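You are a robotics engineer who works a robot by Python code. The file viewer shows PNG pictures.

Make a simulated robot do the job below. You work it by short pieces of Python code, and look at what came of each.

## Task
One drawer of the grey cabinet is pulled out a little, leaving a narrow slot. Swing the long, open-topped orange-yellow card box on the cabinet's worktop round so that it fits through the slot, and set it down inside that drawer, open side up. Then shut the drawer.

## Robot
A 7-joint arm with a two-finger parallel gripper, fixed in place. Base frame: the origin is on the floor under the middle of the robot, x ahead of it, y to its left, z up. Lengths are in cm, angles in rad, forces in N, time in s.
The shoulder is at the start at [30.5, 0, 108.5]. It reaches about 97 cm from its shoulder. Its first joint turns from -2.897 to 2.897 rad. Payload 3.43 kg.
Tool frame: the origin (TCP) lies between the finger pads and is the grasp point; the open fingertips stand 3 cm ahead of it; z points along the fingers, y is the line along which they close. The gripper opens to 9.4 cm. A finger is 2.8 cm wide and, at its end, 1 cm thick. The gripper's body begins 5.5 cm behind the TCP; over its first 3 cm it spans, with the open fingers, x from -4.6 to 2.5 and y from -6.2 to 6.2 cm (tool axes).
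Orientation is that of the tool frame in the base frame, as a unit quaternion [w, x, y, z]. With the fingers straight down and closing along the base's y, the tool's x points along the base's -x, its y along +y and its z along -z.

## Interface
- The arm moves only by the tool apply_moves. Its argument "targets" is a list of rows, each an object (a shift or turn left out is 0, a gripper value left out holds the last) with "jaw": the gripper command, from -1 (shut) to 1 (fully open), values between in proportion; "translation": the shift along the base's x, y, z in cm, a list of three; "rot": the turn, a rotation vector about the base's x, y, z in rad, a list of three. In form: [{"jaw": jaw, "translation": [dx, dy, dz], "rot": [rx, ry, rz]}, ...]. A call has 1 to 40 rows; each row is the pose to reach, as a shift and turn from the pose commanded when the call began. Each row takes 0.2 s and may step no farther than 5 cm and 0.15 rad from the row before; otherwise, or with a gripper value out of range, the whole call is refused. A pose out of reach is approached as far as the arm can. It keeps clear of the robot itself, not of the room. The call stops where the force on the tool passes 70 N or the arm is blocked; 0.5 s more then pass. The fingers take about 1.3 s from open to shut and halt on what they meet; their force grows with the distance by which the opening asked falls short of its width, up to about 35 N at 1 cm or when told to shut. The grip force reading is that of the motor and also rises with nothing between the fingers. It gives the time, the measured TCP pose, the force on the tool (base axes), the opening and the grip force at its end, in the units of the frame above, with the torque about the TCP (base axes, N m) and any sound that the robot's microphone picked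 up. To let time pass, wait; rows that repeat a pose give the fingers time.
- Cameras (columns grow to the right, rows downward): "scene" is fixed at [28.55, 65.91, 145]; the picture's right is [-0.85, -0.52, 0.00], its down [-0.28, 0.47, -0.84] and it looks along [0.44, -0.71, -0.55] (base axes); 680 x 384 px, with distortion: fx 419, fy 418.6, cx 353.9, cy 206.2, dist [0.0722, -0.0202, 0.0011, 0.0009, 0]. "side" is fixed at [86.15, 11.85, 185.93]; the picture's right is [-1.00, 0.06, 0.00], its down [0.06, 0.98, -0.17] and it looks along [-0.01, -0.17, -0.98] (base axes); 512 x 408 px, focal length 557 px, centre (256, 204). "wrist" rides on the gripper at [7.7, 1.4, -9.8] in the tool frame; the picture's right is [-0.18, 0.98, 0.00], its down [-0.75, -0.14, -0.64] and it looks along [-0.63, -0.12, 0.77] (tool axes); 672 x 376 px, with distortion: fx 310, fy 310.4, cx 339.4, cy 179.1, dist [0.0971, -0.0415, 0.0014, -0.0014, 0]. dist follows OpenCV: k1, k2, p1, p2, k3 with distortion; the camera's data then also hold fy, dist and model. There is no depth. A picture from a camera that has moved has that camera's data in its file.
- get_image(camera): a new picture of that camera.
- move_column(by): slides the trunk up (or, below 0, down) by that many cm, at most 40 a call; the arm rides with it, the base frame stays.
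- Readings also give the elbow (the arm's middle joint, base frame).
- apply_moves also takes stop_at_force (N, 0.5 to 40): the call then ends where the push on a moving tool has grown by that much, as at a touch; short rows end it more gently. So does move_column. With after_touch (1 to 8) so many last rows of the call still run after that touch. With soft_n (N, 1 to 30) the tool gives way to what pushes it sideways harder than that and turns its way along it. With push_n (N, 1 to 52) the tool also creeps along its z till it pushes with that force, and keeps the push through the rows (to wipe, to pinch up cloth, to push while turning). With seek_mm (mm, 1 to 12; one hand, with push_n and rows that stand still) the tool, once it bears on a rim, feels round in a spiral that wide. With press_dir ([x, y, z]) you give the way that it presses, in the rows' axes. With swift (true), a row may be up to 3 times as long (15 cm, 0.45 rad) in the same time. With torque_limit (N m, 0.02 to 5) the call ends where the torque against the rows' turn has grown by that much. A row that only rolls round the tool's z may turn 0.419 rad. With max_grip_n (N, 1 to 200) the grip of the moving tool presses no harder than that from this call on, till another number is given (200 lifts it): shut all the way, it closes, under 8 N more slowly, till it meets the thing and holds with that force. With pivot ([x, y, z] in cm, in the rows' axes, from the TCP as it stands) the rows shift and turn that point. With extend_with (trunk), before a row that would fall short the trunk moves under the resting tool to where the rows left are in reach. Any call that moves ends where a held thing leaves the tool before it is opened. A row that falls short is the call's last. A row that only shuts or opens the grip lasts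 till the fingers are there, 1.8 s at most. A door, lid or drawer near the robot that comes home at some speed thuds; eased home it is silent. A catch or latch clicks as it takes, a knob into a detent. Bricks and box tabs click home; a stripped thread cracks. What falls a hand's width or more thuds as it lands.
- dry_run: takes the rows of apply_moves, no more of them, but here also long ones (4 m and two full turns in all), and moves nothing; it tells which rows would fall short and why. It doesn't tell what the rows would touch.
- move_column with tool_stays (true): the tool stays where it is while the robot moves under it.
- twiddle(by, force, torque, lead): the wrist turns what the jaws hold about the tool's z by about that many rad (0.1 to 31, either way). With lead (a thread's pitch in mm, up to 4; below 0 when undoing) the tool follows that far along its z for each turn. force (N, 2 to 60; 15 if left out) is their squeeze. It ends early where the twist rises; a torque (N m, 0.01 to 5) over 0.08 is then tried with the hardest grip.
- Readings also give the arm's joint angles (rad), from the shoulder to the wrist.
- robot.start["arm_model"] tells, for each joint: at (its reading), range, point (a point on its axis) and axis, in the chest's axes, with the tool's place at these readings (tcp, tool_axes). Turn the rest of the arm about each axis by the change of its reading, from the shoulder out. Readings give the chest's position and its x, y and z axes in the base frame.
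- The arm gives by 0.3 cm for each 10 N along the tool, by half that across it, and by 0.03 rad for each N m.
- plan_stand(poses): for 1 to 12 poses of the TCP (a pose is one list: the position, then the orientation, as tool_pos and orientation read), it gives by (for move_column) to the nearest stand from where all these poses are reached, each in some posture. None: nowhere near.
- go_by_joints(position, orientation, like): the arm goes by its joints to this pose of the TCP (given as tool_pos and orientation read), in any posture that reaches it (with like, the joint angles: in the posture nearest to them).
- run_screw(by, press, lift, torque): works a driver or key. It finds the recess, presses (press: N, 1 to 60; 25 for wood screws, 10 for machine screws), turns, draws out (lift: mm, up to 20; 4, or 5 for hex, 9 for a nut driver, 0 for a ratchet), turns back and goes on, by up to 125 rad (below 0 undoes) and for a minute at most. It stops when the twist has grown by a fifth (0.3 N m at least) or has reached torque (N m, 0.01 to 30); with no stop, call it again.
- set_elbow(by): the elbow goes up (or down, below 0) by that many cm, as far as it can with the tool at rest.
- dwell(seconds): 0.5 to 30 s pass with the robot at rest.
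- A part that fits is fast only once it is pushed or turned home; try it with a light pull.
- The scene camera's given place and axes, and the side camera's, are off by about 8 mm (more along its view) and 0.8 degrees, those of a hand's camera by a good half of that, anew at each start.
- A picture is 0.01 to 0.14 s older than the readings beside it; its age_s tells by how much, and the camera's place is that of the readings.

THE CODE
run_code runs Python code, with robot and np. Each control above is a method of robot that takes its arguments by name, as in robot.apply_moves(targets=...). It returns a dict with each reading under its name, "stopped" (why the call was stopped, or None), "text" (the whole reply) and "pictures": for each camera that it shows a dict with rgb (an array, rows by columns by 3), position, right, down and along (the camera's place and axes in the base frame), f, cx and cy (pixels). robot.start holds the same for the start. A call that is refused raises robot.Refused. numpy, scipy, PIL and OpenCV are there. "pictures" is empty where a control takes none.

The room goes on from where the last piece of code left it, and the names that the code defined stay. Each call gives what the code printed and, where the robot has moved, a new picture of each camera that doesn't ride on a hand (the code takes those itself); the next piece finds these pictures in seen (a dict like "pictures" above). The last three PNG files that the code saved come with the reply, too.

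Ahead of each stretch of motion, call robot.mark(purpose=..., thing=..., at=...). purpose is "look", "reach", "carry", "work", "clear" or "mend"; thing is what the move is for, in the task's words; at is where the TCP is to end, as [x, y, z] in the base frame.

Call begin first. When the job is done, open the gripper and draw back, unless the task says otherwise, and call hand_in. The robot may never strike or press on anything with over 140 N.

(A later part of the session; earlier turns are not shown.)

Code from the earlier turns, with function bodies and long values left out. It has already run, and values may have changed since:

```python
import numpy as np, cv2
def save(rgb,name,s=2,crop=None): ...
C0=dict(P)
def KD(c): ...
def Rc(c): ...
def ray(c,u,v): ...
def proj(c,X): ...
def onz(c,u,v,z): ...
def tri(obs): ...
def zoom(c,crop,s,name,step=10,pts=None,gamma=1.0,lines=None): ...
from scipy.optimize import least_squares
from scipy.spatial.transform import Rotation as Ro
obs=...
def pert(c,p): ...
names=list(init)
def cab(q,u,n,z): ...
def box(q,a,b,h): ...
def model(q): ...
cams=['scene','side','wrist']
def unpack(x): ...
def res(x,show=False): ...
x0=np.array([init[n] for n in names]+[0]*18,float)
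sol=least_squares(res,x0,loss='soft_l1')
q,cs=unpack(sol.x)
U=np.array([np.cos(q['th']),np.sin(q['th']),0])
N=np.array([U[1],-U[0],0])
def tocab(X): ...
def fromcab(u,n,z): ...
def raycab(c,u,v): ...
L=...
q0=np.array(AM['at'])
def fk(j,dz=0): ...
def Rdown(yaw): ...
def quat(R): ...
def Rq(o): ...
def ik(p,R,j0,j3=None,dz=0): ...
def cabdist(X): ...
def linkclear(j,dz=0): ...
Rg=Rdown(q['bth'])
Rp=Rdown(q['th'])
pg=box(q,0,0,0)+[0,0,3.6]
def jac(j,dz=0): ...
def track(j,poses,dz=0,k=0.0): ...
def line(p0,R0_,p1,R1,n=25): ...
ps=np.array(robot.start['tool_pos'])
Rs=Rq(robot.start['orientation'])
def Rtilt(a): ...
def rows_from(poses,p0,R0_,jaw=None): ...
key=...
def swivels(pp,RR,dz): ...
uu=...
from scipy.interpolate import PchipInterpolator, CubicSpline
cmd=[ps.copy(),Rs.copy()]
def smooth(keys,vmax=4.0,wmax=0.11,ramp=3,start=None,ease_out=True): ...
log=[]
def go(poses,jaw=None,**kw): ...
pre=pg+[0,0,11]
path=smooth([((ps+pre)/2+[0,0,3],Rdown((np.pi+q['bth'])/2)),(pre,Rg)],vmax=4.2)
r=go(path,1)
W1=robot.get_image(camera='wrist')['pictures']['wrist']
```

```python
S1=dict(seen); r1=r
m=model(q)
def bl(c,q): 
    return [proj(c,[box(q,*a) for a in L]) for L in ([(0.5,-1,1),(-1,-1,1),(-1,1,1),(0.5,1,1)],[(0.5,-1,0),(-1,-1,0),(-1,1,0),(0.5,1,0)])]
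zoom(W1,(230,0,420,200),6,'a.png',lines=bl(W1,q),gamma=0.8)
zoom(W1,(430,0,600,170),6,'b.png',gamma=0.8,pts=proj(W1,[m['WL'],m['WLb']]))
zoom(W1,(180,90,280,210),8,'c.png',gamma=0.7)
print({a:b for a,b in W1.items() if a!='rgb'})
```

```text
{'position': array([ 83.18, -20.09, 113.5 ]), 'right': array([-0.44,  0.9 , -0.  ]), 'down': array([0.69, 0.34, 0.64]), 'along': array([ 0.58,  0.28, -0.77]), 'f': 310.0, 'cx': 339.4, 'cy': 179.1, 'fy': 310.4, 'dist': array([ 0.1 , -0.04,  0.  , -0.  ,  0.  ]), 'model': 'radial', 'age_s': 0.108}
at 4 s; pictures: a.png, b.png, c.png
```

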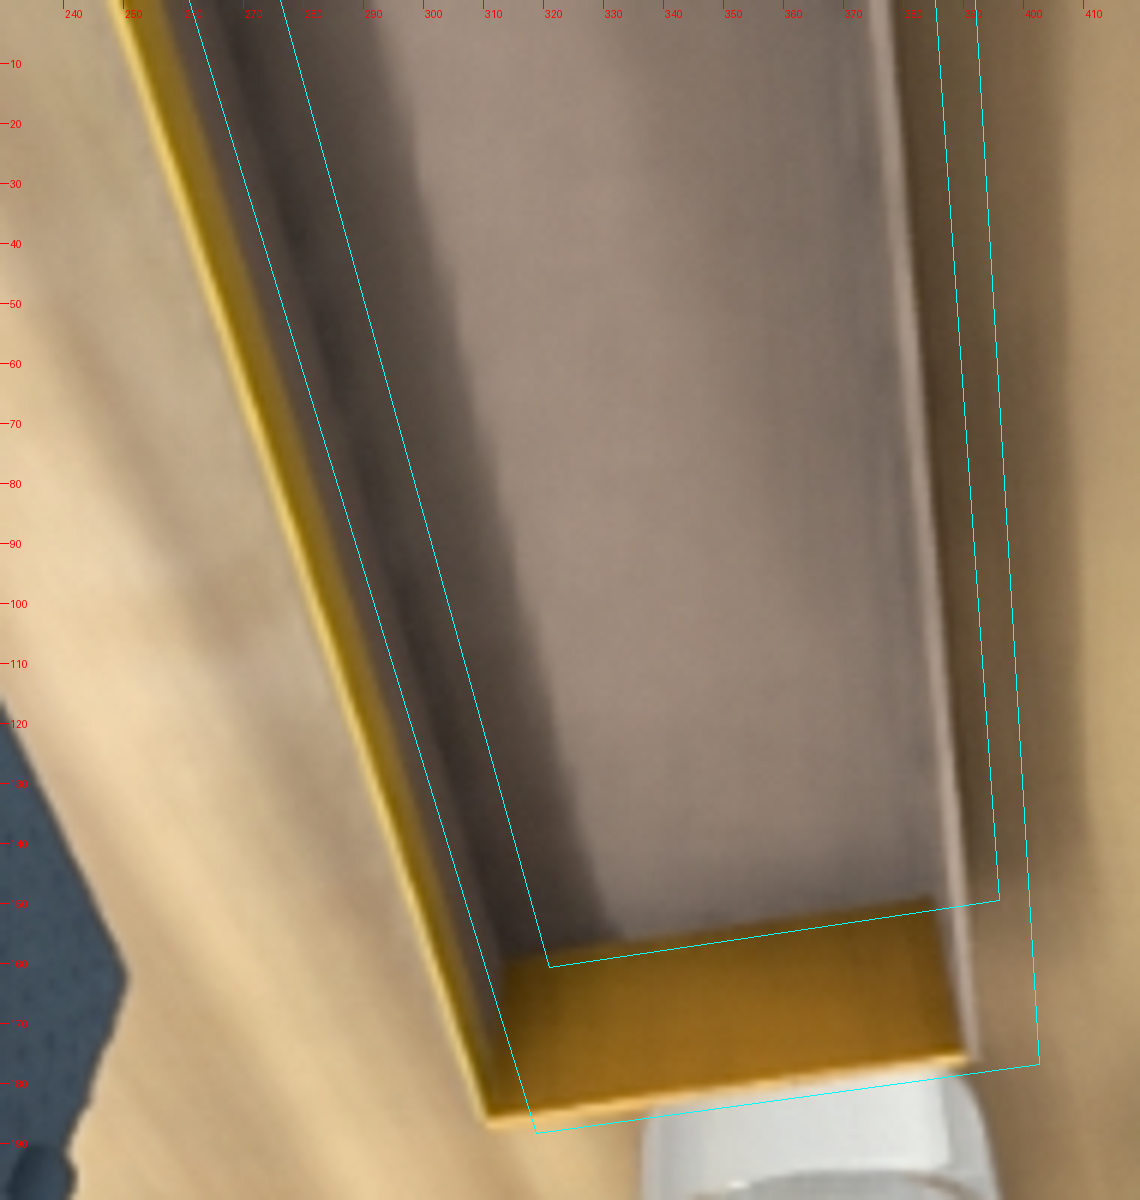

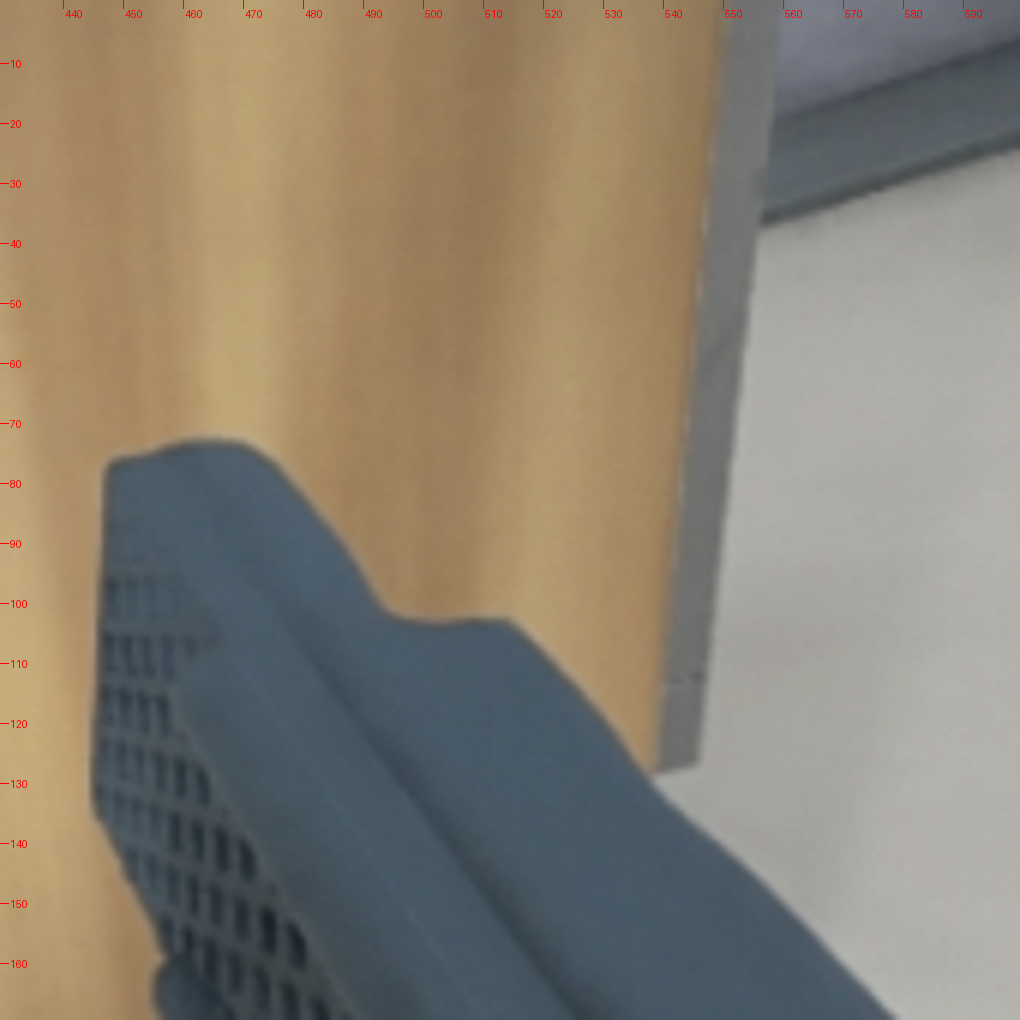

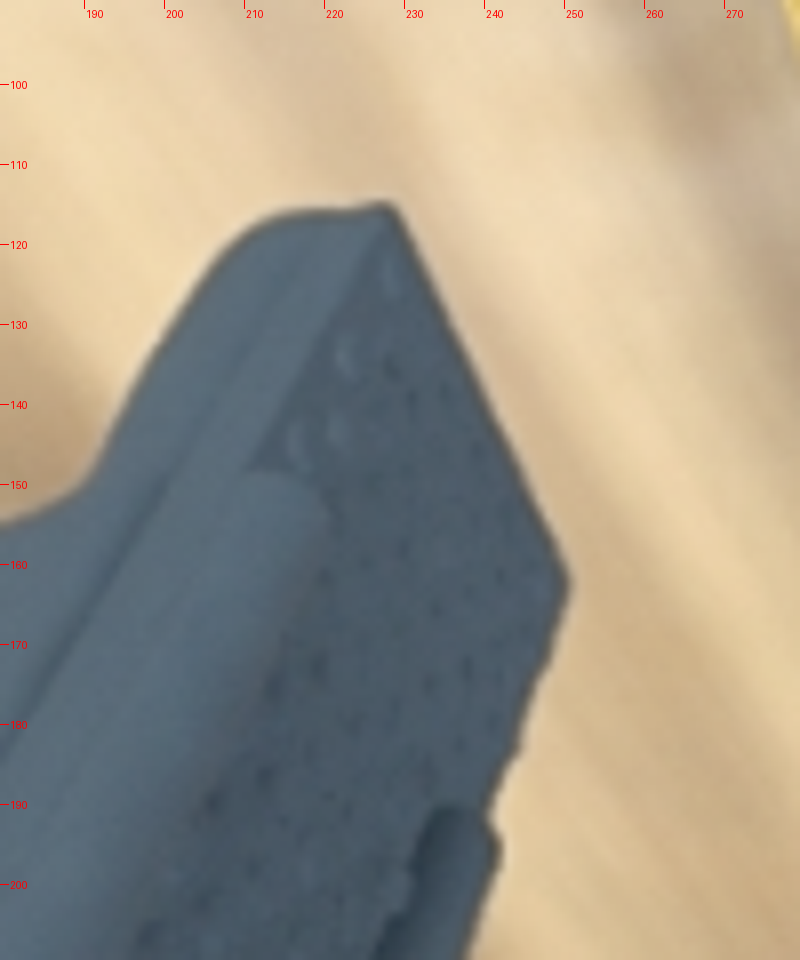

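```python
def toolpts(r,L): 
    return np.array(r['tool_pos'])+np.array(L,float)@Rq(r['orientation']).T
tips=[(1.4,-4.7,3),(-1.4,-4.7,3),(1.4,4.7,3),(-1.4,4.7,3)]
print(proj(W1,toolpts(r1,tips)))
print('obs',[(228.5,114.5),(251,162.5),(447,76.5),(444.7,134.5)])
tp=tips+[(1.4,-5.7,3),(-1.4,-5.7,3),(1.4,5.7,3),(-1.4,5.7,3)]
zoom(S1['side'],(175,70,285,170),10,'a.png',gamma=0.7,pts=proj(cs['side'],toolpts(r1,tp)))
zoom(C0['scene'],(225,90,325,180),10,'b.png',gamma=0.7,pts=proj(cs['scene'],toolpts(robot.start,tp)))
zoom(S1['scene'],(285,70,355,150),12,'c.png',gamma=0.7,pts=proj(cs['scene'],toolpts(r1,tp)))
```

```text
[[234.05 119.93]
 [255.98 167.16]
 [441.79  83.52]
 [440.05 138.67]]
obs [(228.5, 114.5), (251, 162.5), (447, 76.5), (444.7, 134.5)]
at 4 s; pictures: a.png, b.png, c.png
```

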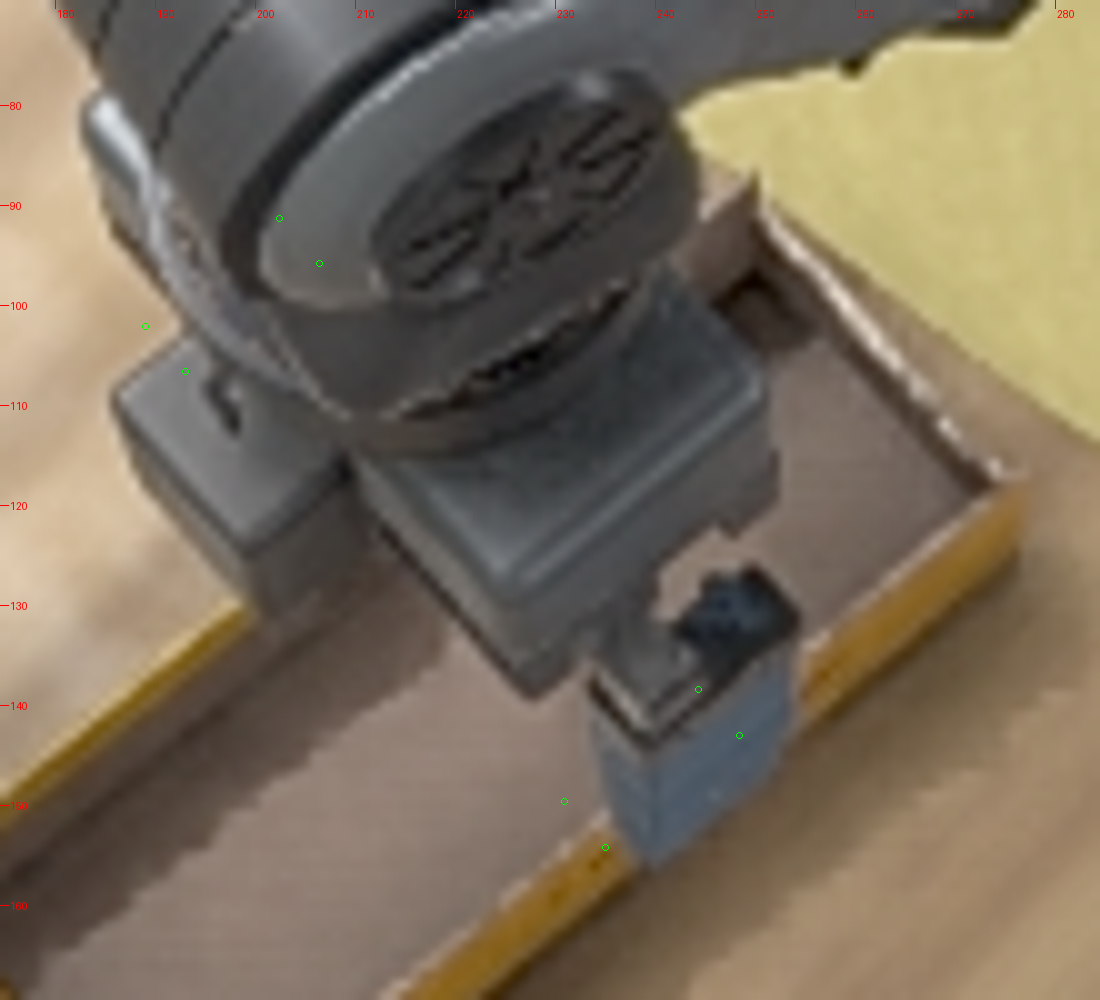

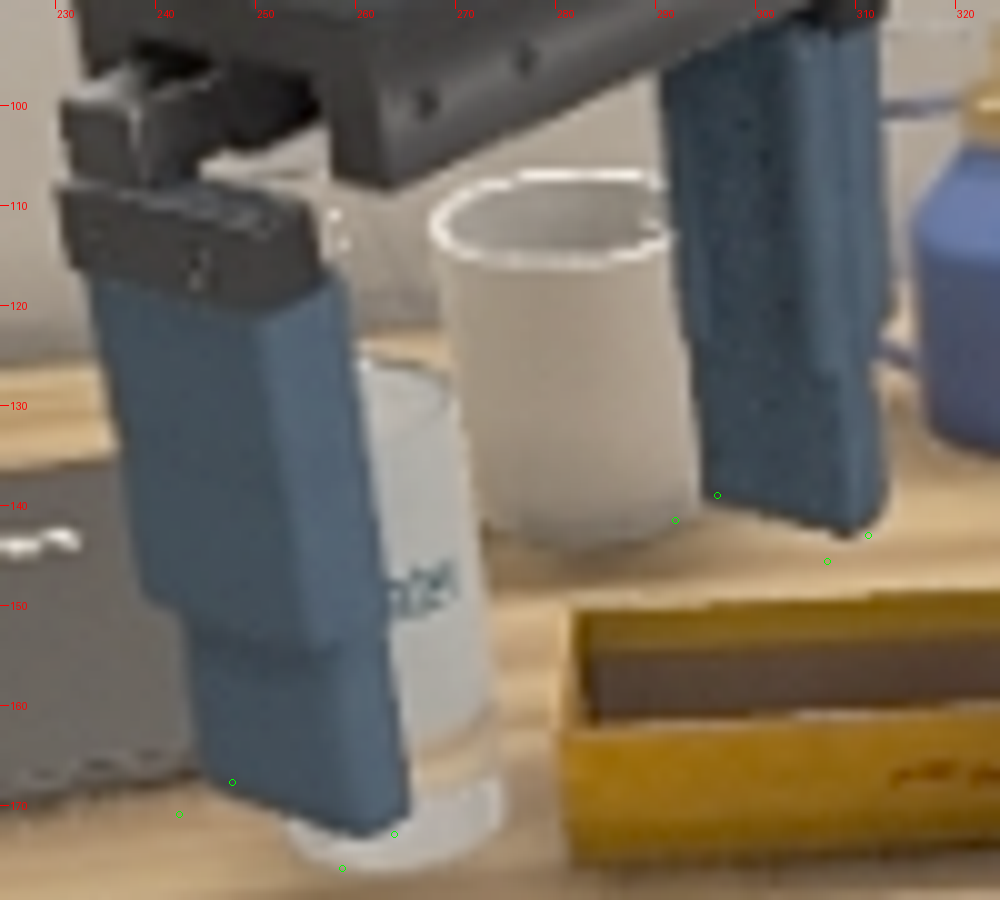

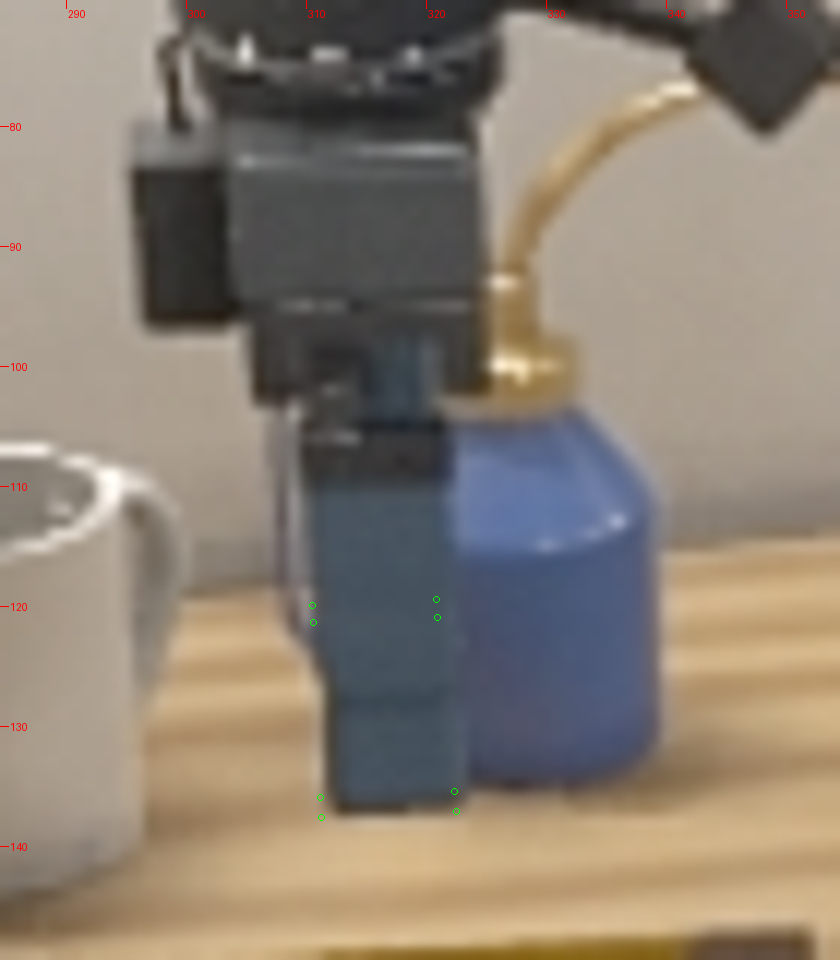

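```python
def pert_w(c,r,p):
    Rt=Rq(r['orientation']); return pert(c,np.r_[Rt@p[:3],Rt@p[3:]])
def pline(c,A,B,uv):
    pts=proj(c,A+(B-A)*np.linspace(0,1,60)[:,None]); uv=np.array(uv)
    i=np.argmin(np.linalg.norm((pts[1:]+pts[:-1])/2-uv,axis=1)); t=pts[i+1]-pts[i]; t/=np.linalg.norm(t)
    e=uv-pts[i]; return t[0]*e[1]-t[1]*e[0]
extra=[]
def unpack2(x):
    n=len(names); q=dict(zip(names,x[:n]))
    cs={'scene':pert(C0['scene'],x[n:n+6]),'side':pert(C0['side'],x[n+6:n+12]),'wrist':pert_w(C0['wrist'],robot.start,x[n+12:n+18]),'w1':pert_w(W1,r1,x[n+12:n+18])}
    return q,cs
obs['A']['w1']=(310.3,187.8);obs['B']['w1']=(392.5,176.2);obs['DLo']['w1']=(545.8,126.7)
fo=[('w1',r1,(1.4,-4.7,3),(228.5,114.5),2),('w1',r1,(-1.4,-4.7,3),(251,162.5),2),('w1',r1,(1.4,4.7,3),(447,76.5),2),('w1',r1,(-1.4,4.7,3),(444.7,134.5),2),
('scene',robot.start,(1.4,-4.7,3),(309.3,143.3),1),('scene',robot.start,(-1.4,-4.7,3),(294.7,139.8),1),('scene',robot.start,(1.4,4.7,3),(265.3,170.8),1),
('scene',r1,(-1.4,5.6,3),(312,137.2),.8),('scene',r1,(1.4,5.6,3),(323.3,136.6),.8),('side',r1,(-1.4,5.7,3),(239.5,156.3),1),('side',r1,(1.4,5.7,3),(252.5,145.5),1)]
def res2(x,show=False):
    q,cs=unpack2(x); m=model(q); r=[]
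    for k,o in obs.items():
        for c,uv in o.items():
            e=proj(cs[c],m[k])[0]-uv; r+=list(e/(0.6 if c!='w1' else 1.0))
            if show and np.abs(e).max()>0.8: print(k,c,e)
    for c,rr,pt,uv,s in fo:
        e=proj(cs[c],toolpts(rr,[pt]))[0]-uv; r+=list(e/s)
        if show: print('finger',c,e)
    zD=q['z2b']-.3
    for A,B,uv in [(m['A'],box(q,.7,-1,1),(247.3,0)),(m['B'],box(q,.7,1,1),(377.7,0)),(m['WL'],cab(q,40,0,q['zt']),(549.8,5)),(m['WL'],cab(q,40,0,q['zt']),(539,120)),(m['DLo'],cab(q,40,q['nD'],zD),(559,5))]:
        e=pline(cs['w1'],A,B,uv); r.append(e/1.0)
        if show: print('line',round(e,2))
    for i,c in enumerate(cams):
        p=x[len(names)+6*i:len(names)+6*i+6]; s=0.55 if c=='wrist' else 1
        r+=list(p[:3]/(0.6*s))+list(p[3:]/(np.radians(0.5)*s))
    r+=list((x[:len(names)]-x0[:len(names)])*0.01)
    return np.array(r)
sol2=least_squares(res2,sol.x,loss='soft_l1')
q2,cs2=unpack2(sol2.x); res2(sol2.x,True)
sd=np.sqrt(np.diag(np.linalg.inv(sol2.jac.T@sol2.jac)))
for i,n in enumerate(names):
    if sd[i]<50: print(n,round(q[n],3),'->',round(q2[n],3),round(sd[i],3))
print(np.degrees(q2['th']),np.degrees(q2['bth']))
for i,c in enumerate(cams): p=sol2.x[len(names)+6*i:][:6]; print(c,p[:3],np.degrees(p[3:]))
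print('box centre in tool frame',(box(q2,0,0,1)-r1['tool_pos'])@Rq(r1['orientation']))
```

```text
Cb side [ 0.03 -0.91]
WR scene [ 0.23 -0.97]
h2r wrist [ 0.33 -0.95]
p3tr scene [ 0.02 -0.84]
finger w1 [ 1.23 -0.25]
finger w1 [1.87 1.12]
finger w1 [-1.03  0.07]
finger w1 [-1.36 -0.01]
finger scene [-0.32  0.57]
finger scene [-0.91  0.01]
finger scene [0.56 0.01]
finger scene [ 0.6 -0.3]
finger scene [ 0.48 -0.25]
finger side [ 0.14 -0.36]
finger side [ 0.54 -0.68]
line -0.11
line 0.07
line -0.1
line -0.01
line -0.37
x0 106.485 -> 107.406 0.123
y0 21.376 -> 21.245 0.125
th 3.929 -> 3.93 0.003
zt 88.89 -> 88.245 0.123
W 71.018 -> 71.717 0.184
t 2.061 -> 2.09 0.144
uL 1.14 -> 1.075 0.095
nf -2.382 -> -2.603 0.129
z12 72.411 -> 71.44 0.191
z2b 58.475 -> 57.345 0.204
pu 4.63 -> 4.609 0.092
nD 16.495 -> 16.476 0.097
tD 1.746 -> 1.738 0.128
bx 90.284 -> 91.102 0.076
by -16.58 -> -17.089 0.072
bth 3.782 -> 3.784 0.004
bL 19.691 -> 19.895 0.085
bW 7.348 -> 7.396 0.066
bH 4.1 -> 4.197 0.091
fr 3.582 -> 3.629 0.074
cu 50.47 -> 50.968 0.118
cn -7.269 -> -7.341 0.118
hw 5.169 -> 5.236 0.06
hz 64.153 -> 63.113 0.325
hn -2.222 -> -2.416 0.247
225.1922618271014 216.80515588397242
scene [-0.39  0.16 -0.51] [ 0.82 -0.26 -0.08]
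side [0.23 0.09 0.29] [-0.08 -0.22 -0.13]
wrist [-0.36 -0.07  0.35] [ 0.09 -0.3  -0.17]
box centre in tool frame [-0.51 -0.9  11.16]
at 4 s; pictures: none, as the robot has not moved
```

```python
q=q2; cs=cs2; m=model(q)
U=np.array([np.cos(q['th']),np.sin(q['th']),0]); N=np.array([U[1],-U[0],0]); O=np.array([q['x0'],q['y0'],0])
Rg=Rdown(q['bth']); Rp=Rdown(q['th'])
pg=box(q,0,0,0)+[0.08,0.04,3.85]
path=smooth([(pg+[0,0,6],Rg),(pg,Rg)],vmax=2.2,ramp=2)
print(len(path),pg)
robot.mark(purpose='reach',thing='orange-yellow card box',at=[float(v) for v in pg])
r=go(path,1); r2=r
W2=robot.get_image(camera='wrist')['pictures']['wrist']
W2c=pert_w(W2,r2,sol2.x[-6:])
zoom(W2,(0,0,672,376),2,'w2.png',step=50,lines=[proj(W2c,[box(q,*a) for a in [(0.1,-1,1),(-.5,-1,1),(-1,-1,1),(-1,1,1),(-.5,1,1),(0.1,1,1)]])])
```

```text
8 [ 91.18 -17.05  92.09]
t: 6.3
tool_pos: [91.1, -17.17, 92.31]
orientation: [-0.001, -0.317, 0.949, 0.0]
wrist_force: [0.3, -0.2, 0.7]
moment: [-0.01, 0.01, 0.0]
gripper_width: 9.39
grip_force: 0.1
joint angles: [0.935, 1.613, -1.506, 1.41, 1.6, -1.641, -0.168]
elbow: [57.57, -30.08, 110.28]
joints allow a turn about the tool's z of: [3.142, -2.793]
trunk travel left (down, up): [-20.0, 29.0]
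chest position: [30.67, -0.07, 108.31]
chest axes: [[1.0, 0.0, -0.0017], [0.0, 1.0, 0.0005], [0.0017, -0.0005, 1.0]]
cab tcp [ 38.75 -15.5   92.31] elbow [ 71.53  -0.81 110.28] cmd [ 91.18 -17.05  92.09]
at 6 s; pictures: scene, side, w2.png
```

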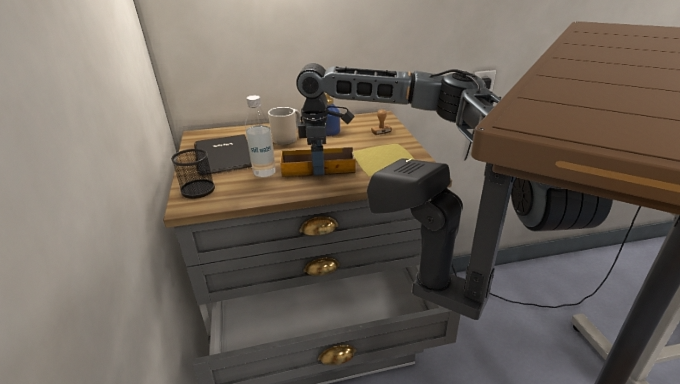

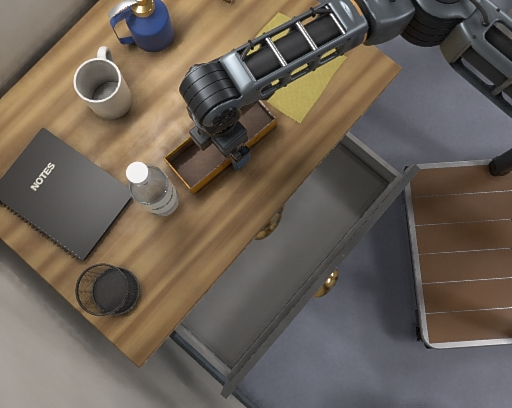

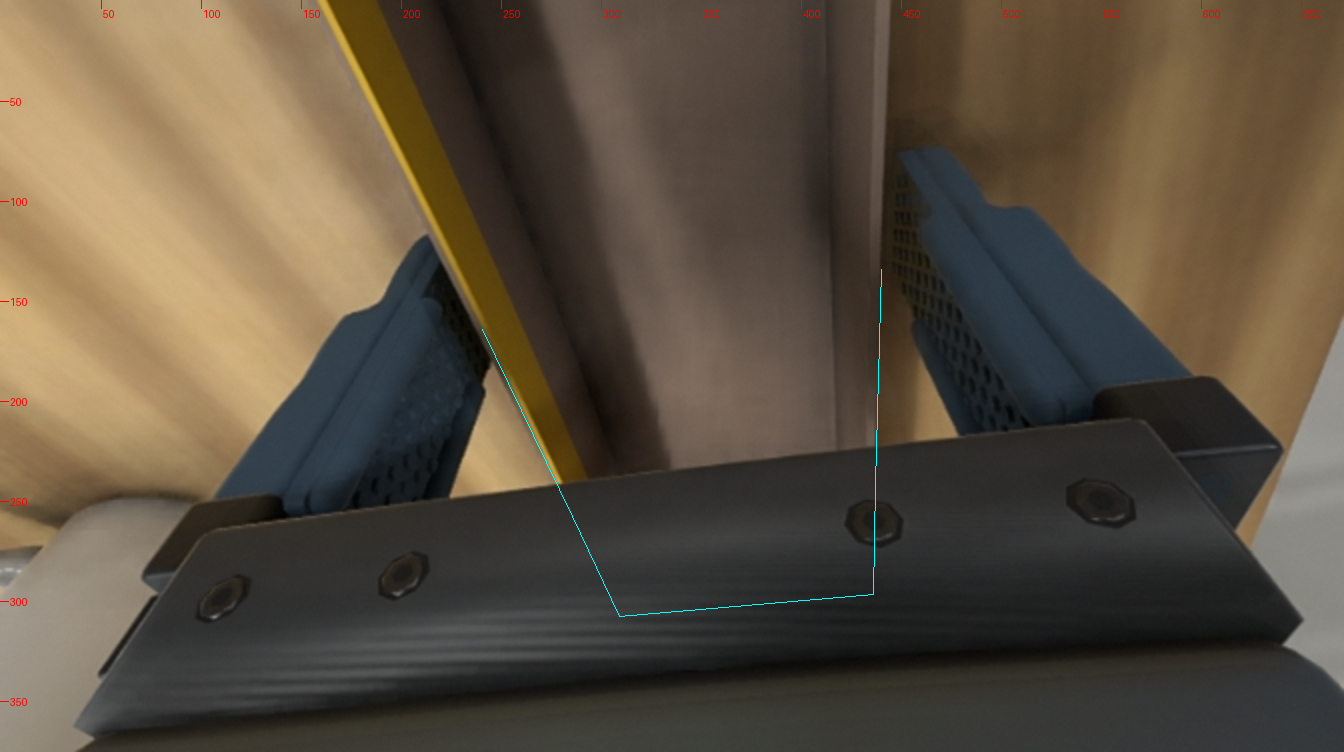

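```python
robot.mark(purpose='reach',thing='orange-yellow card box',at=[float(v) for v in pg])
r=go([tuple(cmd)],-1,max_grip_n=8); r3=r
W3=robot.get_image(camera='wrist')['pictures']['wrist']
save(W3['rgb'],'w3.png',1.5)
```

```text
t: 8.1
tool_pos: [91.09, -17.12, 92.32]
orientation: [0.0, -0.316, 0.949, 0.002]
wrist_force: [-0.5, 0.6, 1.1]
mean force: [-0.11, 0.07, 0.05]
moment: [-0.03, 0.01, 0.01]
gripper_width: 7.82
grip_force: 6.7
joint angles: [0.937, 1.611, -1.503, 1.412, 1.602, -1.641, -0.168]
elbow: [57.65, -30.14, 110.2]
joints allow a turn about the tool's z of: [3.142, -2.793]
trunk travel left (down, up): [-20.0, 29.0]
chest position: [30.67, -0.07, 108.31]
chest axes: [[1.0, 0.0, -0.0017], [0.0, 1.0, 0.0005], [0.0017, -0.0005, 1.0]]
cab tcp [ 38.72 -15.46  92.32] elbow [ 71.52  -0.91 110.2 ] cmd [ 91.18 -17.05  92.09]
at 8 s; pictures: scene, side, w3.png
```

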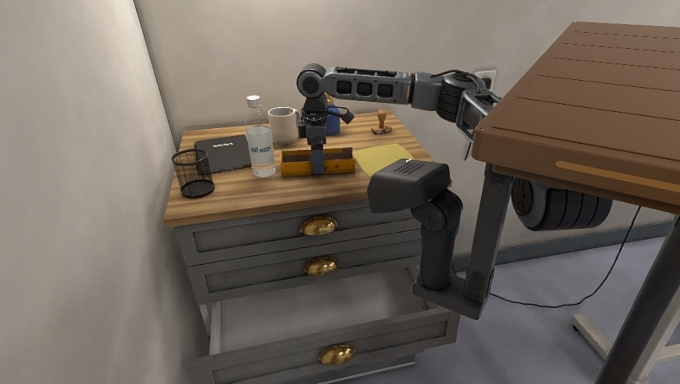

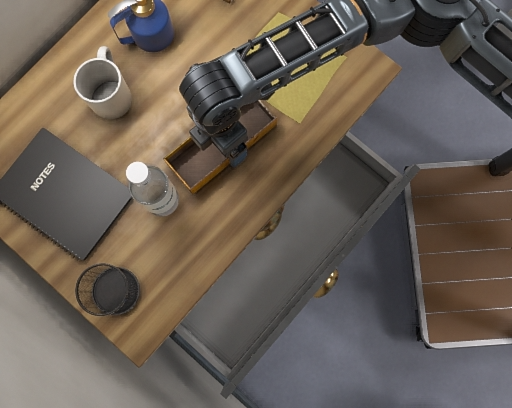

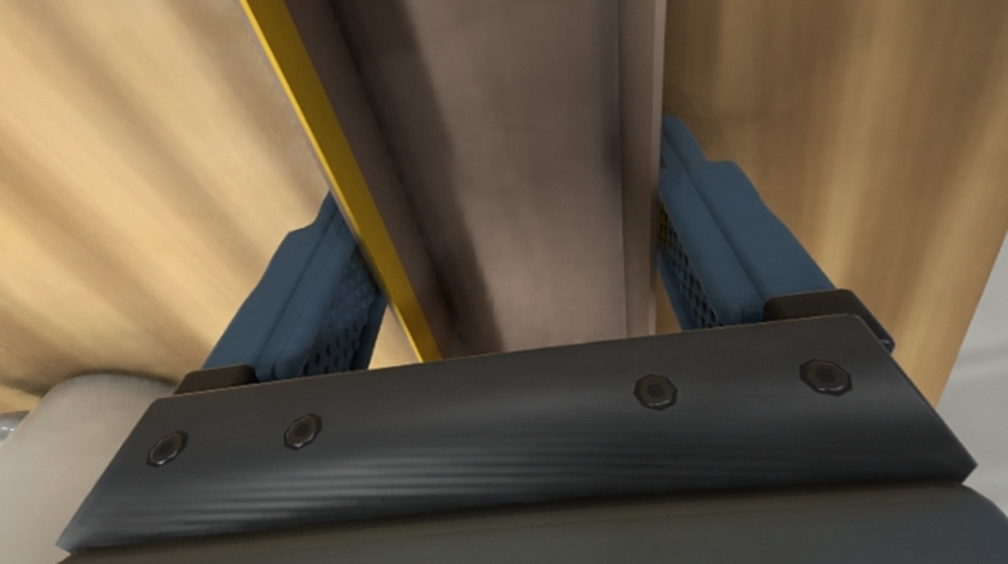

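```python
print('floor z')
for c,uv,s in L:
    o,d=raycab(cs[c],*uv)
    print(c,s,np.array([(o+d*(z-o[2])/d[2])[0] if s==0 else q['W']-(o+d*(z-o[2])/d[2])[0] for z in (43,44,45,46,47,48)]))
for c,uv in [('side',(231,368.5)),('side',(279,312)),('side',(360,217)),('side',(238,371)),('side',(279,323))]:
    o,d=raycab(cs[c],*uv); print(uv,np.array([(o+d*(z-o[2])/d[2])[1] for z in (45,48,50,52,54,56,57)]))
print(tocab(onz(cs['side'],274.5,226,77)),tocab(onz(cs['side'],329.5,289,49)))
jn=np.array(r3['joint angles'])
for uu,dz in [(22,8),(22,10),(24,10),(24,12),(49,15),(49,20),(52,20)]:
    print('u',uu,'dz',dz)
    j=jn; cur=(pg+[0,0,dz],Rg)
    for name,pp,RR in [('over',fromcab(uu,7,96),Rp),('mid',fromcab(uu,7,72),Rp),('place',fromcab(uu,6.8,49.5),Rp),('up',fromcab(uu,7,63),Rp),('front',fromcab(uu,24,62),Rtilt(.7)),('p0',fromcab(uu,21,54),Rtilt(.95)),('p1',fromcab(uu,-0.5,54),Rtilt(.95))]:
        js=track(j,line(*cur,pp,RR,12),dz); j=js[-1]; cur=(pp,RR)
        cl=np.array([linkclear(a,dz)[:2] for a in js]).min(0)
        print('  ',name,j,round(np.linalg.norm(fk(j,dz)[0]-pp),2),cl,linkclear(j,dz)[2])
```

```text
floor z
side 1 [4.16 4.48 4.81 5.13 5.45 5.77]
side 1 [4.17 4.49 4.82 5.14 5.46 5.78]
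scene 1 [3.96 4.39 4.82 5.25 5.68 6.11]
scene 1 [3.77 4.2  4.63 5.06 5.5  5.93]
wrist 1 [3.96 4.38 4.8  5.22 5.64 6.07]
wrist 1 [3.79 4.22 4.64 5.06 5.49 5.91]
scene 0 [4.3  4.49 4.69 4.88 5.08 5.27]
scene 0 [4.54 4.73 4.92 5.12 5.31 5.5 ]
wrist 0 [4.17 4.48 4.78 5.09 5.39 5.69]
wrist 0 [3.91 4.21 4.52 4.83 5.13 5.44]
(231, 368.5) [13.6  13.49 13.41 13.34 13.26 13.19 13.15]
(279, 312) [13.6  13.49 13.41 13.34 13.26 13.19 13.15]
(360, 217) [13.65 13.54 13.47 13.39 13.32 13.24 13.2 ]
(238, 371) [15.28 15.13 15.03 14.93 14.84 14.74 14.69]
(279, 323) [15.34 15.2  15.1  15.   14.9  14.8  14.75]
[34.93  0.85 77.  ] [35.47 19.13 49.  ]
u 22 dz 8
   over [ 0.58  1.56 -1.56  1.65  1.56 -1.59  0.28] 0.0 [27.74 27.74] [ 57.4    0.9  115.97]
   mid [ 0.53  1.25 -1.81  1.44  1.27 -1.31  0.2 ] 0.0 [15.2   8.19] [ 56.21   3.74 102.97]
   place [ 0.24  0.93 -1.81  0.71  1.26 -0.95 -0.14] 0.0 [11.48  6.7 ] [49.67 14.4  91.61]
   up [ 0.47  1.13 -1.86  1.25  1.21 -1.18  0.13] 0.0 [11.46  6.81] [54.72  6.48 98.32]
   front [ 0.07  1.09 -2.08  1.49  0.65 -1.66  0.98] 0.0 [12.14  8.57] [43.97 15.52 96.06]
   p0 [-0.12  0.95 -2.16  1.08  0.53 -1.6   1.01] 0.0 [17.66 17.66] [42.61 22.64 91.22]
   p1 [ 0.08  1.01 -2.25  0.8   0.51 -1.2   0.8 ] 0.0 [17.27 16.17] [45.77 16.64 92.86]
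u 22 dz 10
   over [ 0.58  1.53 -1.58  1.65  1.53 -1.57  0.28] 0.0 [28.56 28.55] [ 57.4    0.93 116.79]
   mid [ 0.52  1.22 -1.82  1.41  1.25 -1.28  0.19] 0.0 [16.19  8.19] [ 55.97   4.27 103.87]
   place [ 0.15  0.89 -1.76  0.55  1.31 -0.91 -0.23] 0.0 [12.84  6.8 ] [48.02 16.84 92.64]
   up [ 0.45  1.1  -1.86  1.2   1.21 -1.15  0.1 ] 0.0 [12.83  6.81] [54.27  7.28 99.27]
   front [ 0.06  1.05 -2.08  1.43  0.62 -1.62  0.97] 0.0 [13.34  8.96] [44.15 16.4  96.85]
   p0 [-0.16  0.91 -2.14  0.98  0.51 -1.55  1.  ] 0.0 [18.83 18.83] [42.86 24.29 91.94]
   p1 [ 0.02  0.95 -2.22  0.65  0.51 -1.14  0.77] 0.0 [19.57 16.17] [45.44 19.12 92.99]
u 24 dz 10
   over [ 0.63  1.53 -1.58  1.71  1.53 -1.57  0.29] 0.0 [28.5  28.49] [ 59.31   0.39 116.74]
   mid [ 0.58  1.22 -1.84  1.48  1.24 -1.29  0.21] 0.0 [15.95  8.19] [ 57.94   3.62 103.78]
   place [ 0.27  0.9  -1.83  0.71  1.24 -0.92 -0.15] 0.0 [12.09  6.71] [50.87 14.58 92.54]
   up [ 0.51  1.1  -1.89  1.27  1.18 -1.16  0.13] 0.0 [12.08  6.81] [56.32  6.46 99.17]
   front [ 0.11  1.03 -2.09  1.5   0.58 -1.66  0.98] 0.0 [12.81  8.64] [45.75 15.39 96.16]
   p0 [-0.09  0.89 -2.16  1.07  0.47 -1.59  1.02] 0.0 [17.6 17.6] [44.22 22.71 91.57]
   p1 [ 0.1   0.96 -2.24  0.78  0.46 -1.19  0.82] 0.0 [17.62 16.17] [47.08 16.83 93.45]
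u 24 dz 12
   over [ 0.63  1.5  -1.6   1.71  1.5  -1.55  0.29] 0.0 [29.31 29.01] [ 59.31   0.46 117.55]
   mid [ 0.57  1.19 -1.85  1.44  1.22 -1.26  0.19] 0.0 [16.95  8.19] [ 57.68   4.17 104.68]
   place [ 0.18  0.86 -1.77  0.54  1.3  -0.88 -0.25] 0.0 [13.52  6.8 ] [49.06 17.12 93.58]
   up [ 0.49  1.07 -1.89  1.21  1.17 -1.13  0.1 ] 0.0 [13.51  6.81] [ 55.84   7.29 100.13]
   front [ 0.1   1.   -2.1   1.44  0.56 -1.63  0.97] 0.0 [14.04  9.02] [45.94 16.32 97.  ]
   p0 [-0.13  0.85 -2.14  0.97  0.45 -1.54  1.01] 0.0 [18.85 18.85] [44.43 24.47 92.36]
   p1 [ 0.04  0.9  -2.2   0.63  0.45 -1.12  0.79] 0.0 [20.05 16.17] [46.66 19.51 93.6 ]
u 49 dz 15
   over [ 1.27  1.45 -1.71  2.28  1.39 -1.54  0.23] 0.0 [32.69 29.11] [ 84.59   2.46 118.2 ]
   mid [ 1.25  1.15 -2.12  1.95  0.95 -1.27  0.12] 0.0 [20.97  8.19] [ 82.63   6.06 105.09]
   place [ 1.1   0.82 -2.22  1.27  0.84 -0.9  -0.09] 0.0 [13.9  6.8] [74.93 12.1  94.29]
   up [ 1.22  1.03 -2.2   1.73  0.87 -1.14  0.06] 0.0 [13.95  6.81] [ 80.54   8.08 100.66]
   front [ 1.05  0.71 -2.54  1.92 -0.16 -1.87  0.76] 2.19 [12.78  9.45] [73.53 16.13 90.75]
   p0 [ 0.63  0.71 -2.54  1.5  -0.06 -1.83  1.08] 3.3 [13.09  9.81] [63.66 16.43 90.76]
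   p1 [ 1.19  0.66 -2.29  1.3  -0.42 -1.23  0.57] 0.0 [17.86 16.17] [75.56 17.59 90.07]
u 49 dz 20
   over [ 1.27  1.39 -1.82  2.24  1.28 -1.5   0.22] 0.0 [34.61 29.11] [ 84.49   2.96 120.27]
   mid [ 1.24  1.08 -2.17  1.83  0.9  -1.2   0.09] 0.0 [22.89  8.19] [ 81.58   7.12 107.63]
   place [ 1.    0.73 -2.17  1.03  0.89 -0.79 -0.19] 0.0 [16.5  6.8] [71.52 14.25 96.98]
   up [ 1.19  0.96 -2.22  1.58  0.84 -1.06  0.02] 0.0 [16.5   6.81] [ 78.89   9.38 103.28]
   front [ 0.32  0.97 -2.56  1.74  0.4  -1.71  1.42] 5.68 [16.12  9.85] [ 53.33  12.54 102.95]
   p0 [ 0.84  0.52 -2.56  1.27 -0.27 -1.61  0.98] 0.0 [16.59 16.59] [68.22 22.11 91.98]
   p1 [ 0.83  0.73 -2.43  1.04 -0.19 -1.19  0.91] 0.0 [16.99 15.22] [67.93 14.89 96.43]
u 52 dz 20
   over [ 1.36  1.39 -1.83  2.29  1.26 -1.5   0.18] 0.0 [36.09 29.11] [ 87.62   4.4  120.35]
   mid [ 1.33  1.09 -2.2   1.87  0.87 -1.2   0.05] 0.0 [24.73  8.19] [ 84.54   8.37 107.66]
   place [ 1.11  0.73 -2.21  1.08  0.85 -0.79 -0.21] 0.0 [17.28  6.8 ] [74.38 14.68 96.97]
   up [ 1.28  0.96 -2.26  1.62  0.81 -1.06 -0.02] 0.0 [17.33  6.81] [ 81.77  10.43 103.3 ]
   front [ 0.67  0.68 -2.56  1.62  0.03 -1.68  1.08] 6.58 [15.96  9.85] [64.51 17.06 95.19]
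   p0 [-1.26  0.51 -2.56  1.78  1.2  -1.6   2.99] 41.86 [20.59 20.16] [55.44 49.03 91.65]
   p1 [-1.26  0.51 -2.56  1.8   1.2  -1.61  2.99] 54.2 [48.34 49.15] [55.44 49.03 91.65]
at 8 s; pictures: none, as the robot has not moved
```

```python
S3=dict(seen)
p,R,pts,axs=fk(jn); wc=toolpts(r3,[(0,0,-20.5)])[0]; a6=axs[5]; fdir=(pts[5]-pts[4])/np.linalg.norm(pts[5]-pts[4])
print(wc,pts[5],a6,fdir)
lines=[proj(cs['side'],[wc+a6*s+fdir*t for t in (4,-4,-10,-20,-30)]) for s in (-6,-4,0,4,6)]
zoom(S3['side'],(150,0,400,190),5,'a.png',gamma=0.8,lines=lines)
zoom(S3['scene'],(270,50,470,190),6,'b.png',gamma=0.8)
```

```text
[ 91.12 -17.2  112.82] [ 90.87 -17.26 113.09] [ 0.46 -0.89 -0.  ] [0.89 0.46 0.07]
at 8 s; pictures: a.png, b.png
```

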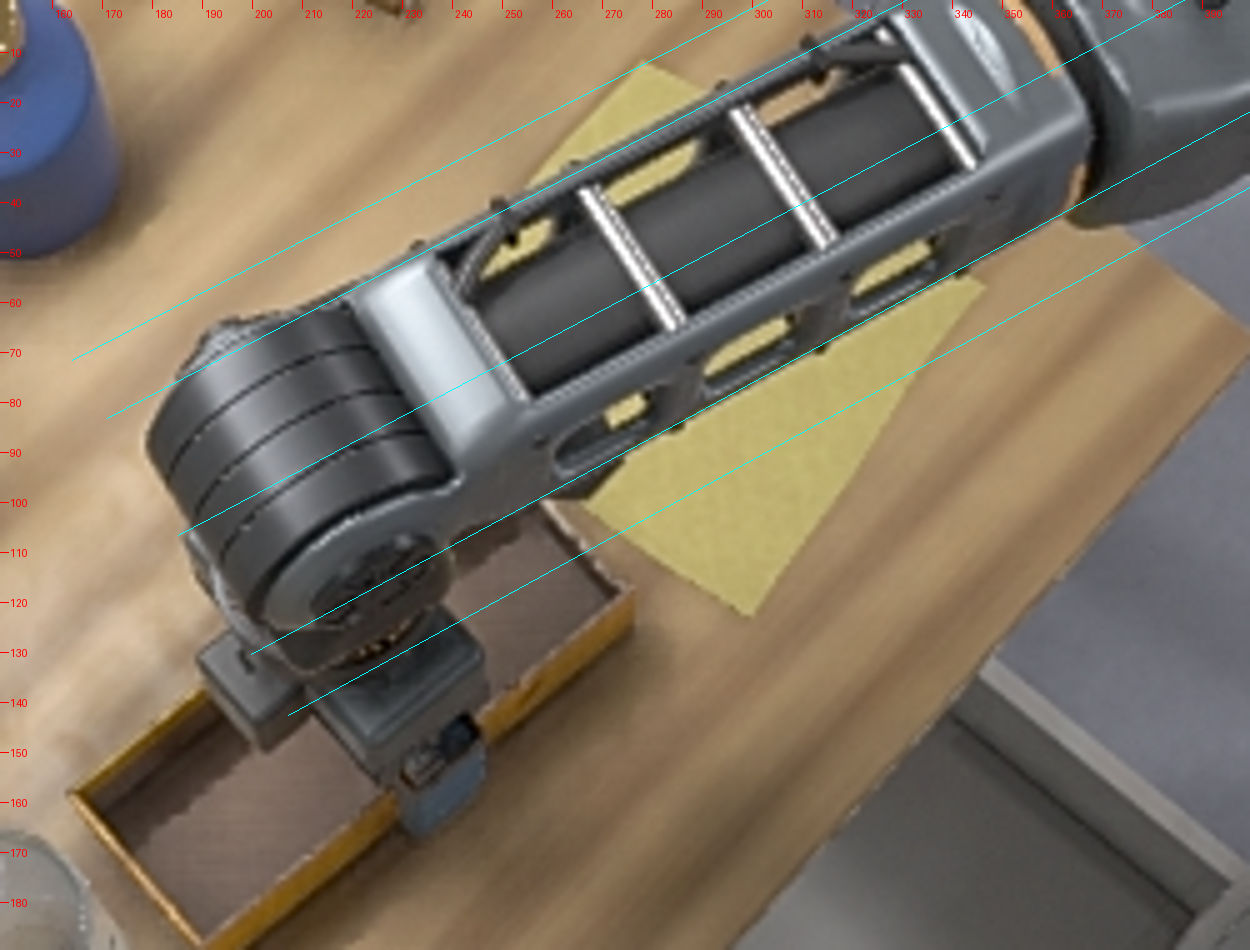

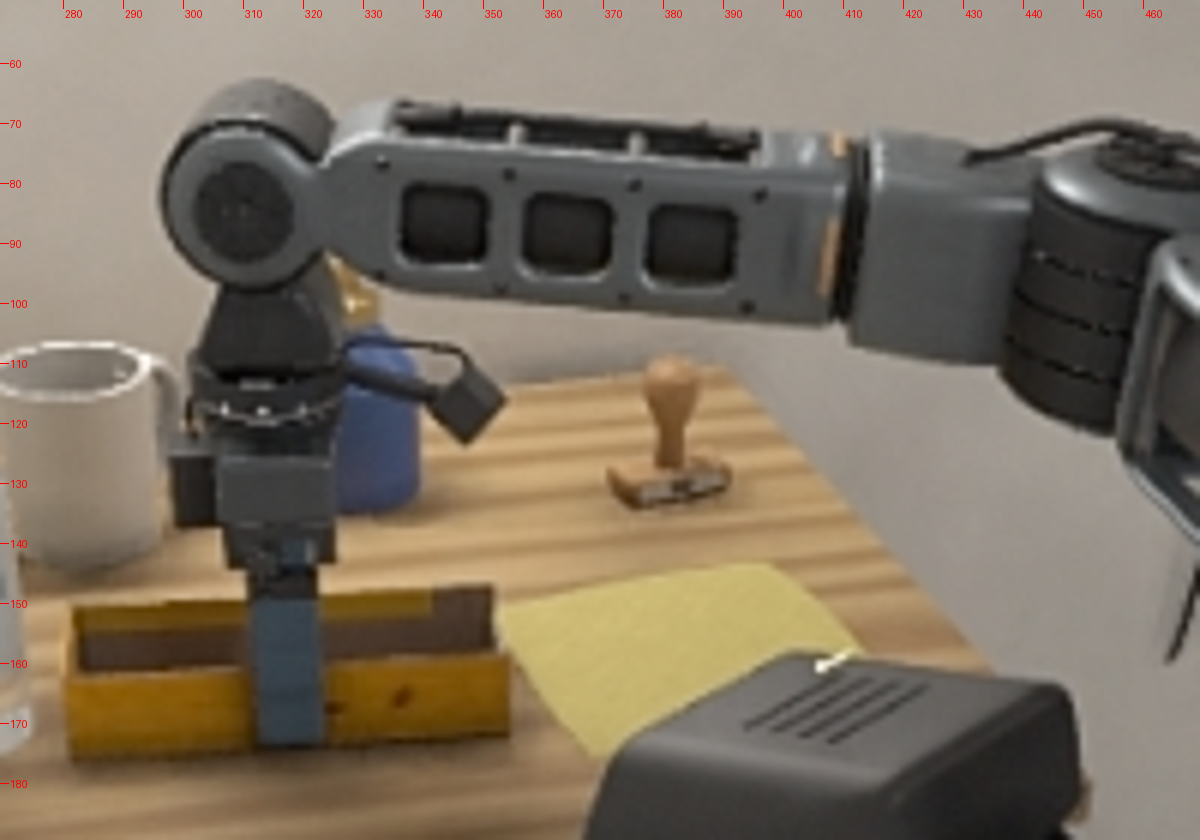

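```python
uu=23.0
pplace=fromcab(uu,7.0,49.6)
robot.mark(purpose='carry',thing='orange-yellow card box into the open drawer',at=[float(v) for v in pplace])
r=robot.move_column(by=10); print(r['text'])
assert r['stopped'] is None and 7.3<r['gripper_width']<8.1
cmd[0]=cmd[0]+[0,0,10]
c0=tocab(cmd[0])
keys=[(fromcab(c0[0],-8,c0[2]),Rdown(q['bth']+0.04)),(fromcab(33,3,101),Rdown(q['bth']+0.12)),(fromcab(24.5,7.0,94),Rp),(fromcab(uu,7.3,86),Rp),(fromcab(uu,7.3,68),Rp)]
path=smooth(keys,vmax=3.4)
print(len(path)); print(tocab([p for p,_ in path]))
d=robot.dry_run(targets=rows_from(path+[(pplace,Rp)],*cmd)); print(d['text'])
if 'every row is in reach' in d['text']:
    r=go(path); r4=r
    W4=robot.get_image(camera='wrist')['pictures']['wrist']
    save(W4['rgb'],'w4.png',2)
```

```text
t: 9.8
tool_pos: [91.07, -17.21, 102.27]
orientation: [0.0, -0.316, 0.949, 0.002]
wrist_force: [0.5, 0.4, 0.3]
moment: [0.04, -0.04, 0.01]
gripper_width: 7.82
grip_force: 6.5
joint angles: [0.937, 1.614, -1.513, 1.412, 1.607, -1.63, -0.168]
elbow: [57.53, -29.93, 120.67]
trunk travel left (down, up): [-30.0, 19.0]
chest position: [30.72, -0.05, 118.57]
chest axes: [[1.0, 0.0, -0.0017], [0.0, 1.0, 0.0005], [0.0017, -0.0005, 1.0]]
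21
[[ 38.6  -14.66 102.09]
 [ 38.6  -13.04 102.09]
 [ 38.6  -10.61 102.09]
 [ 38.57  -7.36 102.09]
 [ 37.8   -4.22 101.98]
 [ 36.39  -1.32 101.74]
 [ 34.56   1.34 101.38]
 [ 32.29   3.55 100.75]
 [ 29.75   4.99  99.36]
 [ 27.3    6.05  97.52]
 [ 25.16   6.82  95.22]
 [ 23.94   7.12  92.25]
 [ 23.26   7.25  89.08]
 [ 23.     7.3   85.85]
 [ 23.     7.3   82.6 ]
 [ 23.     7.3   79.36]
 [ 23.     7.3   76.11]
 [ 23.     7.3   72.87]
 [ 23.     7.3   70.43]
 [ 23.     7.3   68.81]
 [ 23.     7.3   68.  ]]
every row is in reach
t: 14.4
tool_pos: [85.84, 10.0, 68.17]
orientation: [-0.001, -0.385, 0.923, 0.002]
wrist_force: [0.3, 0.4, 0.7]
moment: [0.0, -0.02, 0.0]
gripper_width: 7.82
grip_force: 6.7
joint angles: [0.534, 1.173, -1.859, 1.386, 1.215, -1.236, 0.182]
elbow: [63.88, -15.6, 101.79]
joints allow a turn about the tool's z of: [3.316, -3.142]
trunk travel left (down, up): [-30.0, 19.0]
chest position: [30.64, 0.06, 118.44]
chest axes: [[1.0, 0.0, -0.0017], [0.0, 1.0, -0.0001], [0.0017, 0.0001, 1.0]]
cab tcp [23.18  7.38 68.17] elbow [ 56.81   4.91 101.79] cmd [86.02 10.07 68.  ]
at 14 s; pictures: scene, side, w4.png
```

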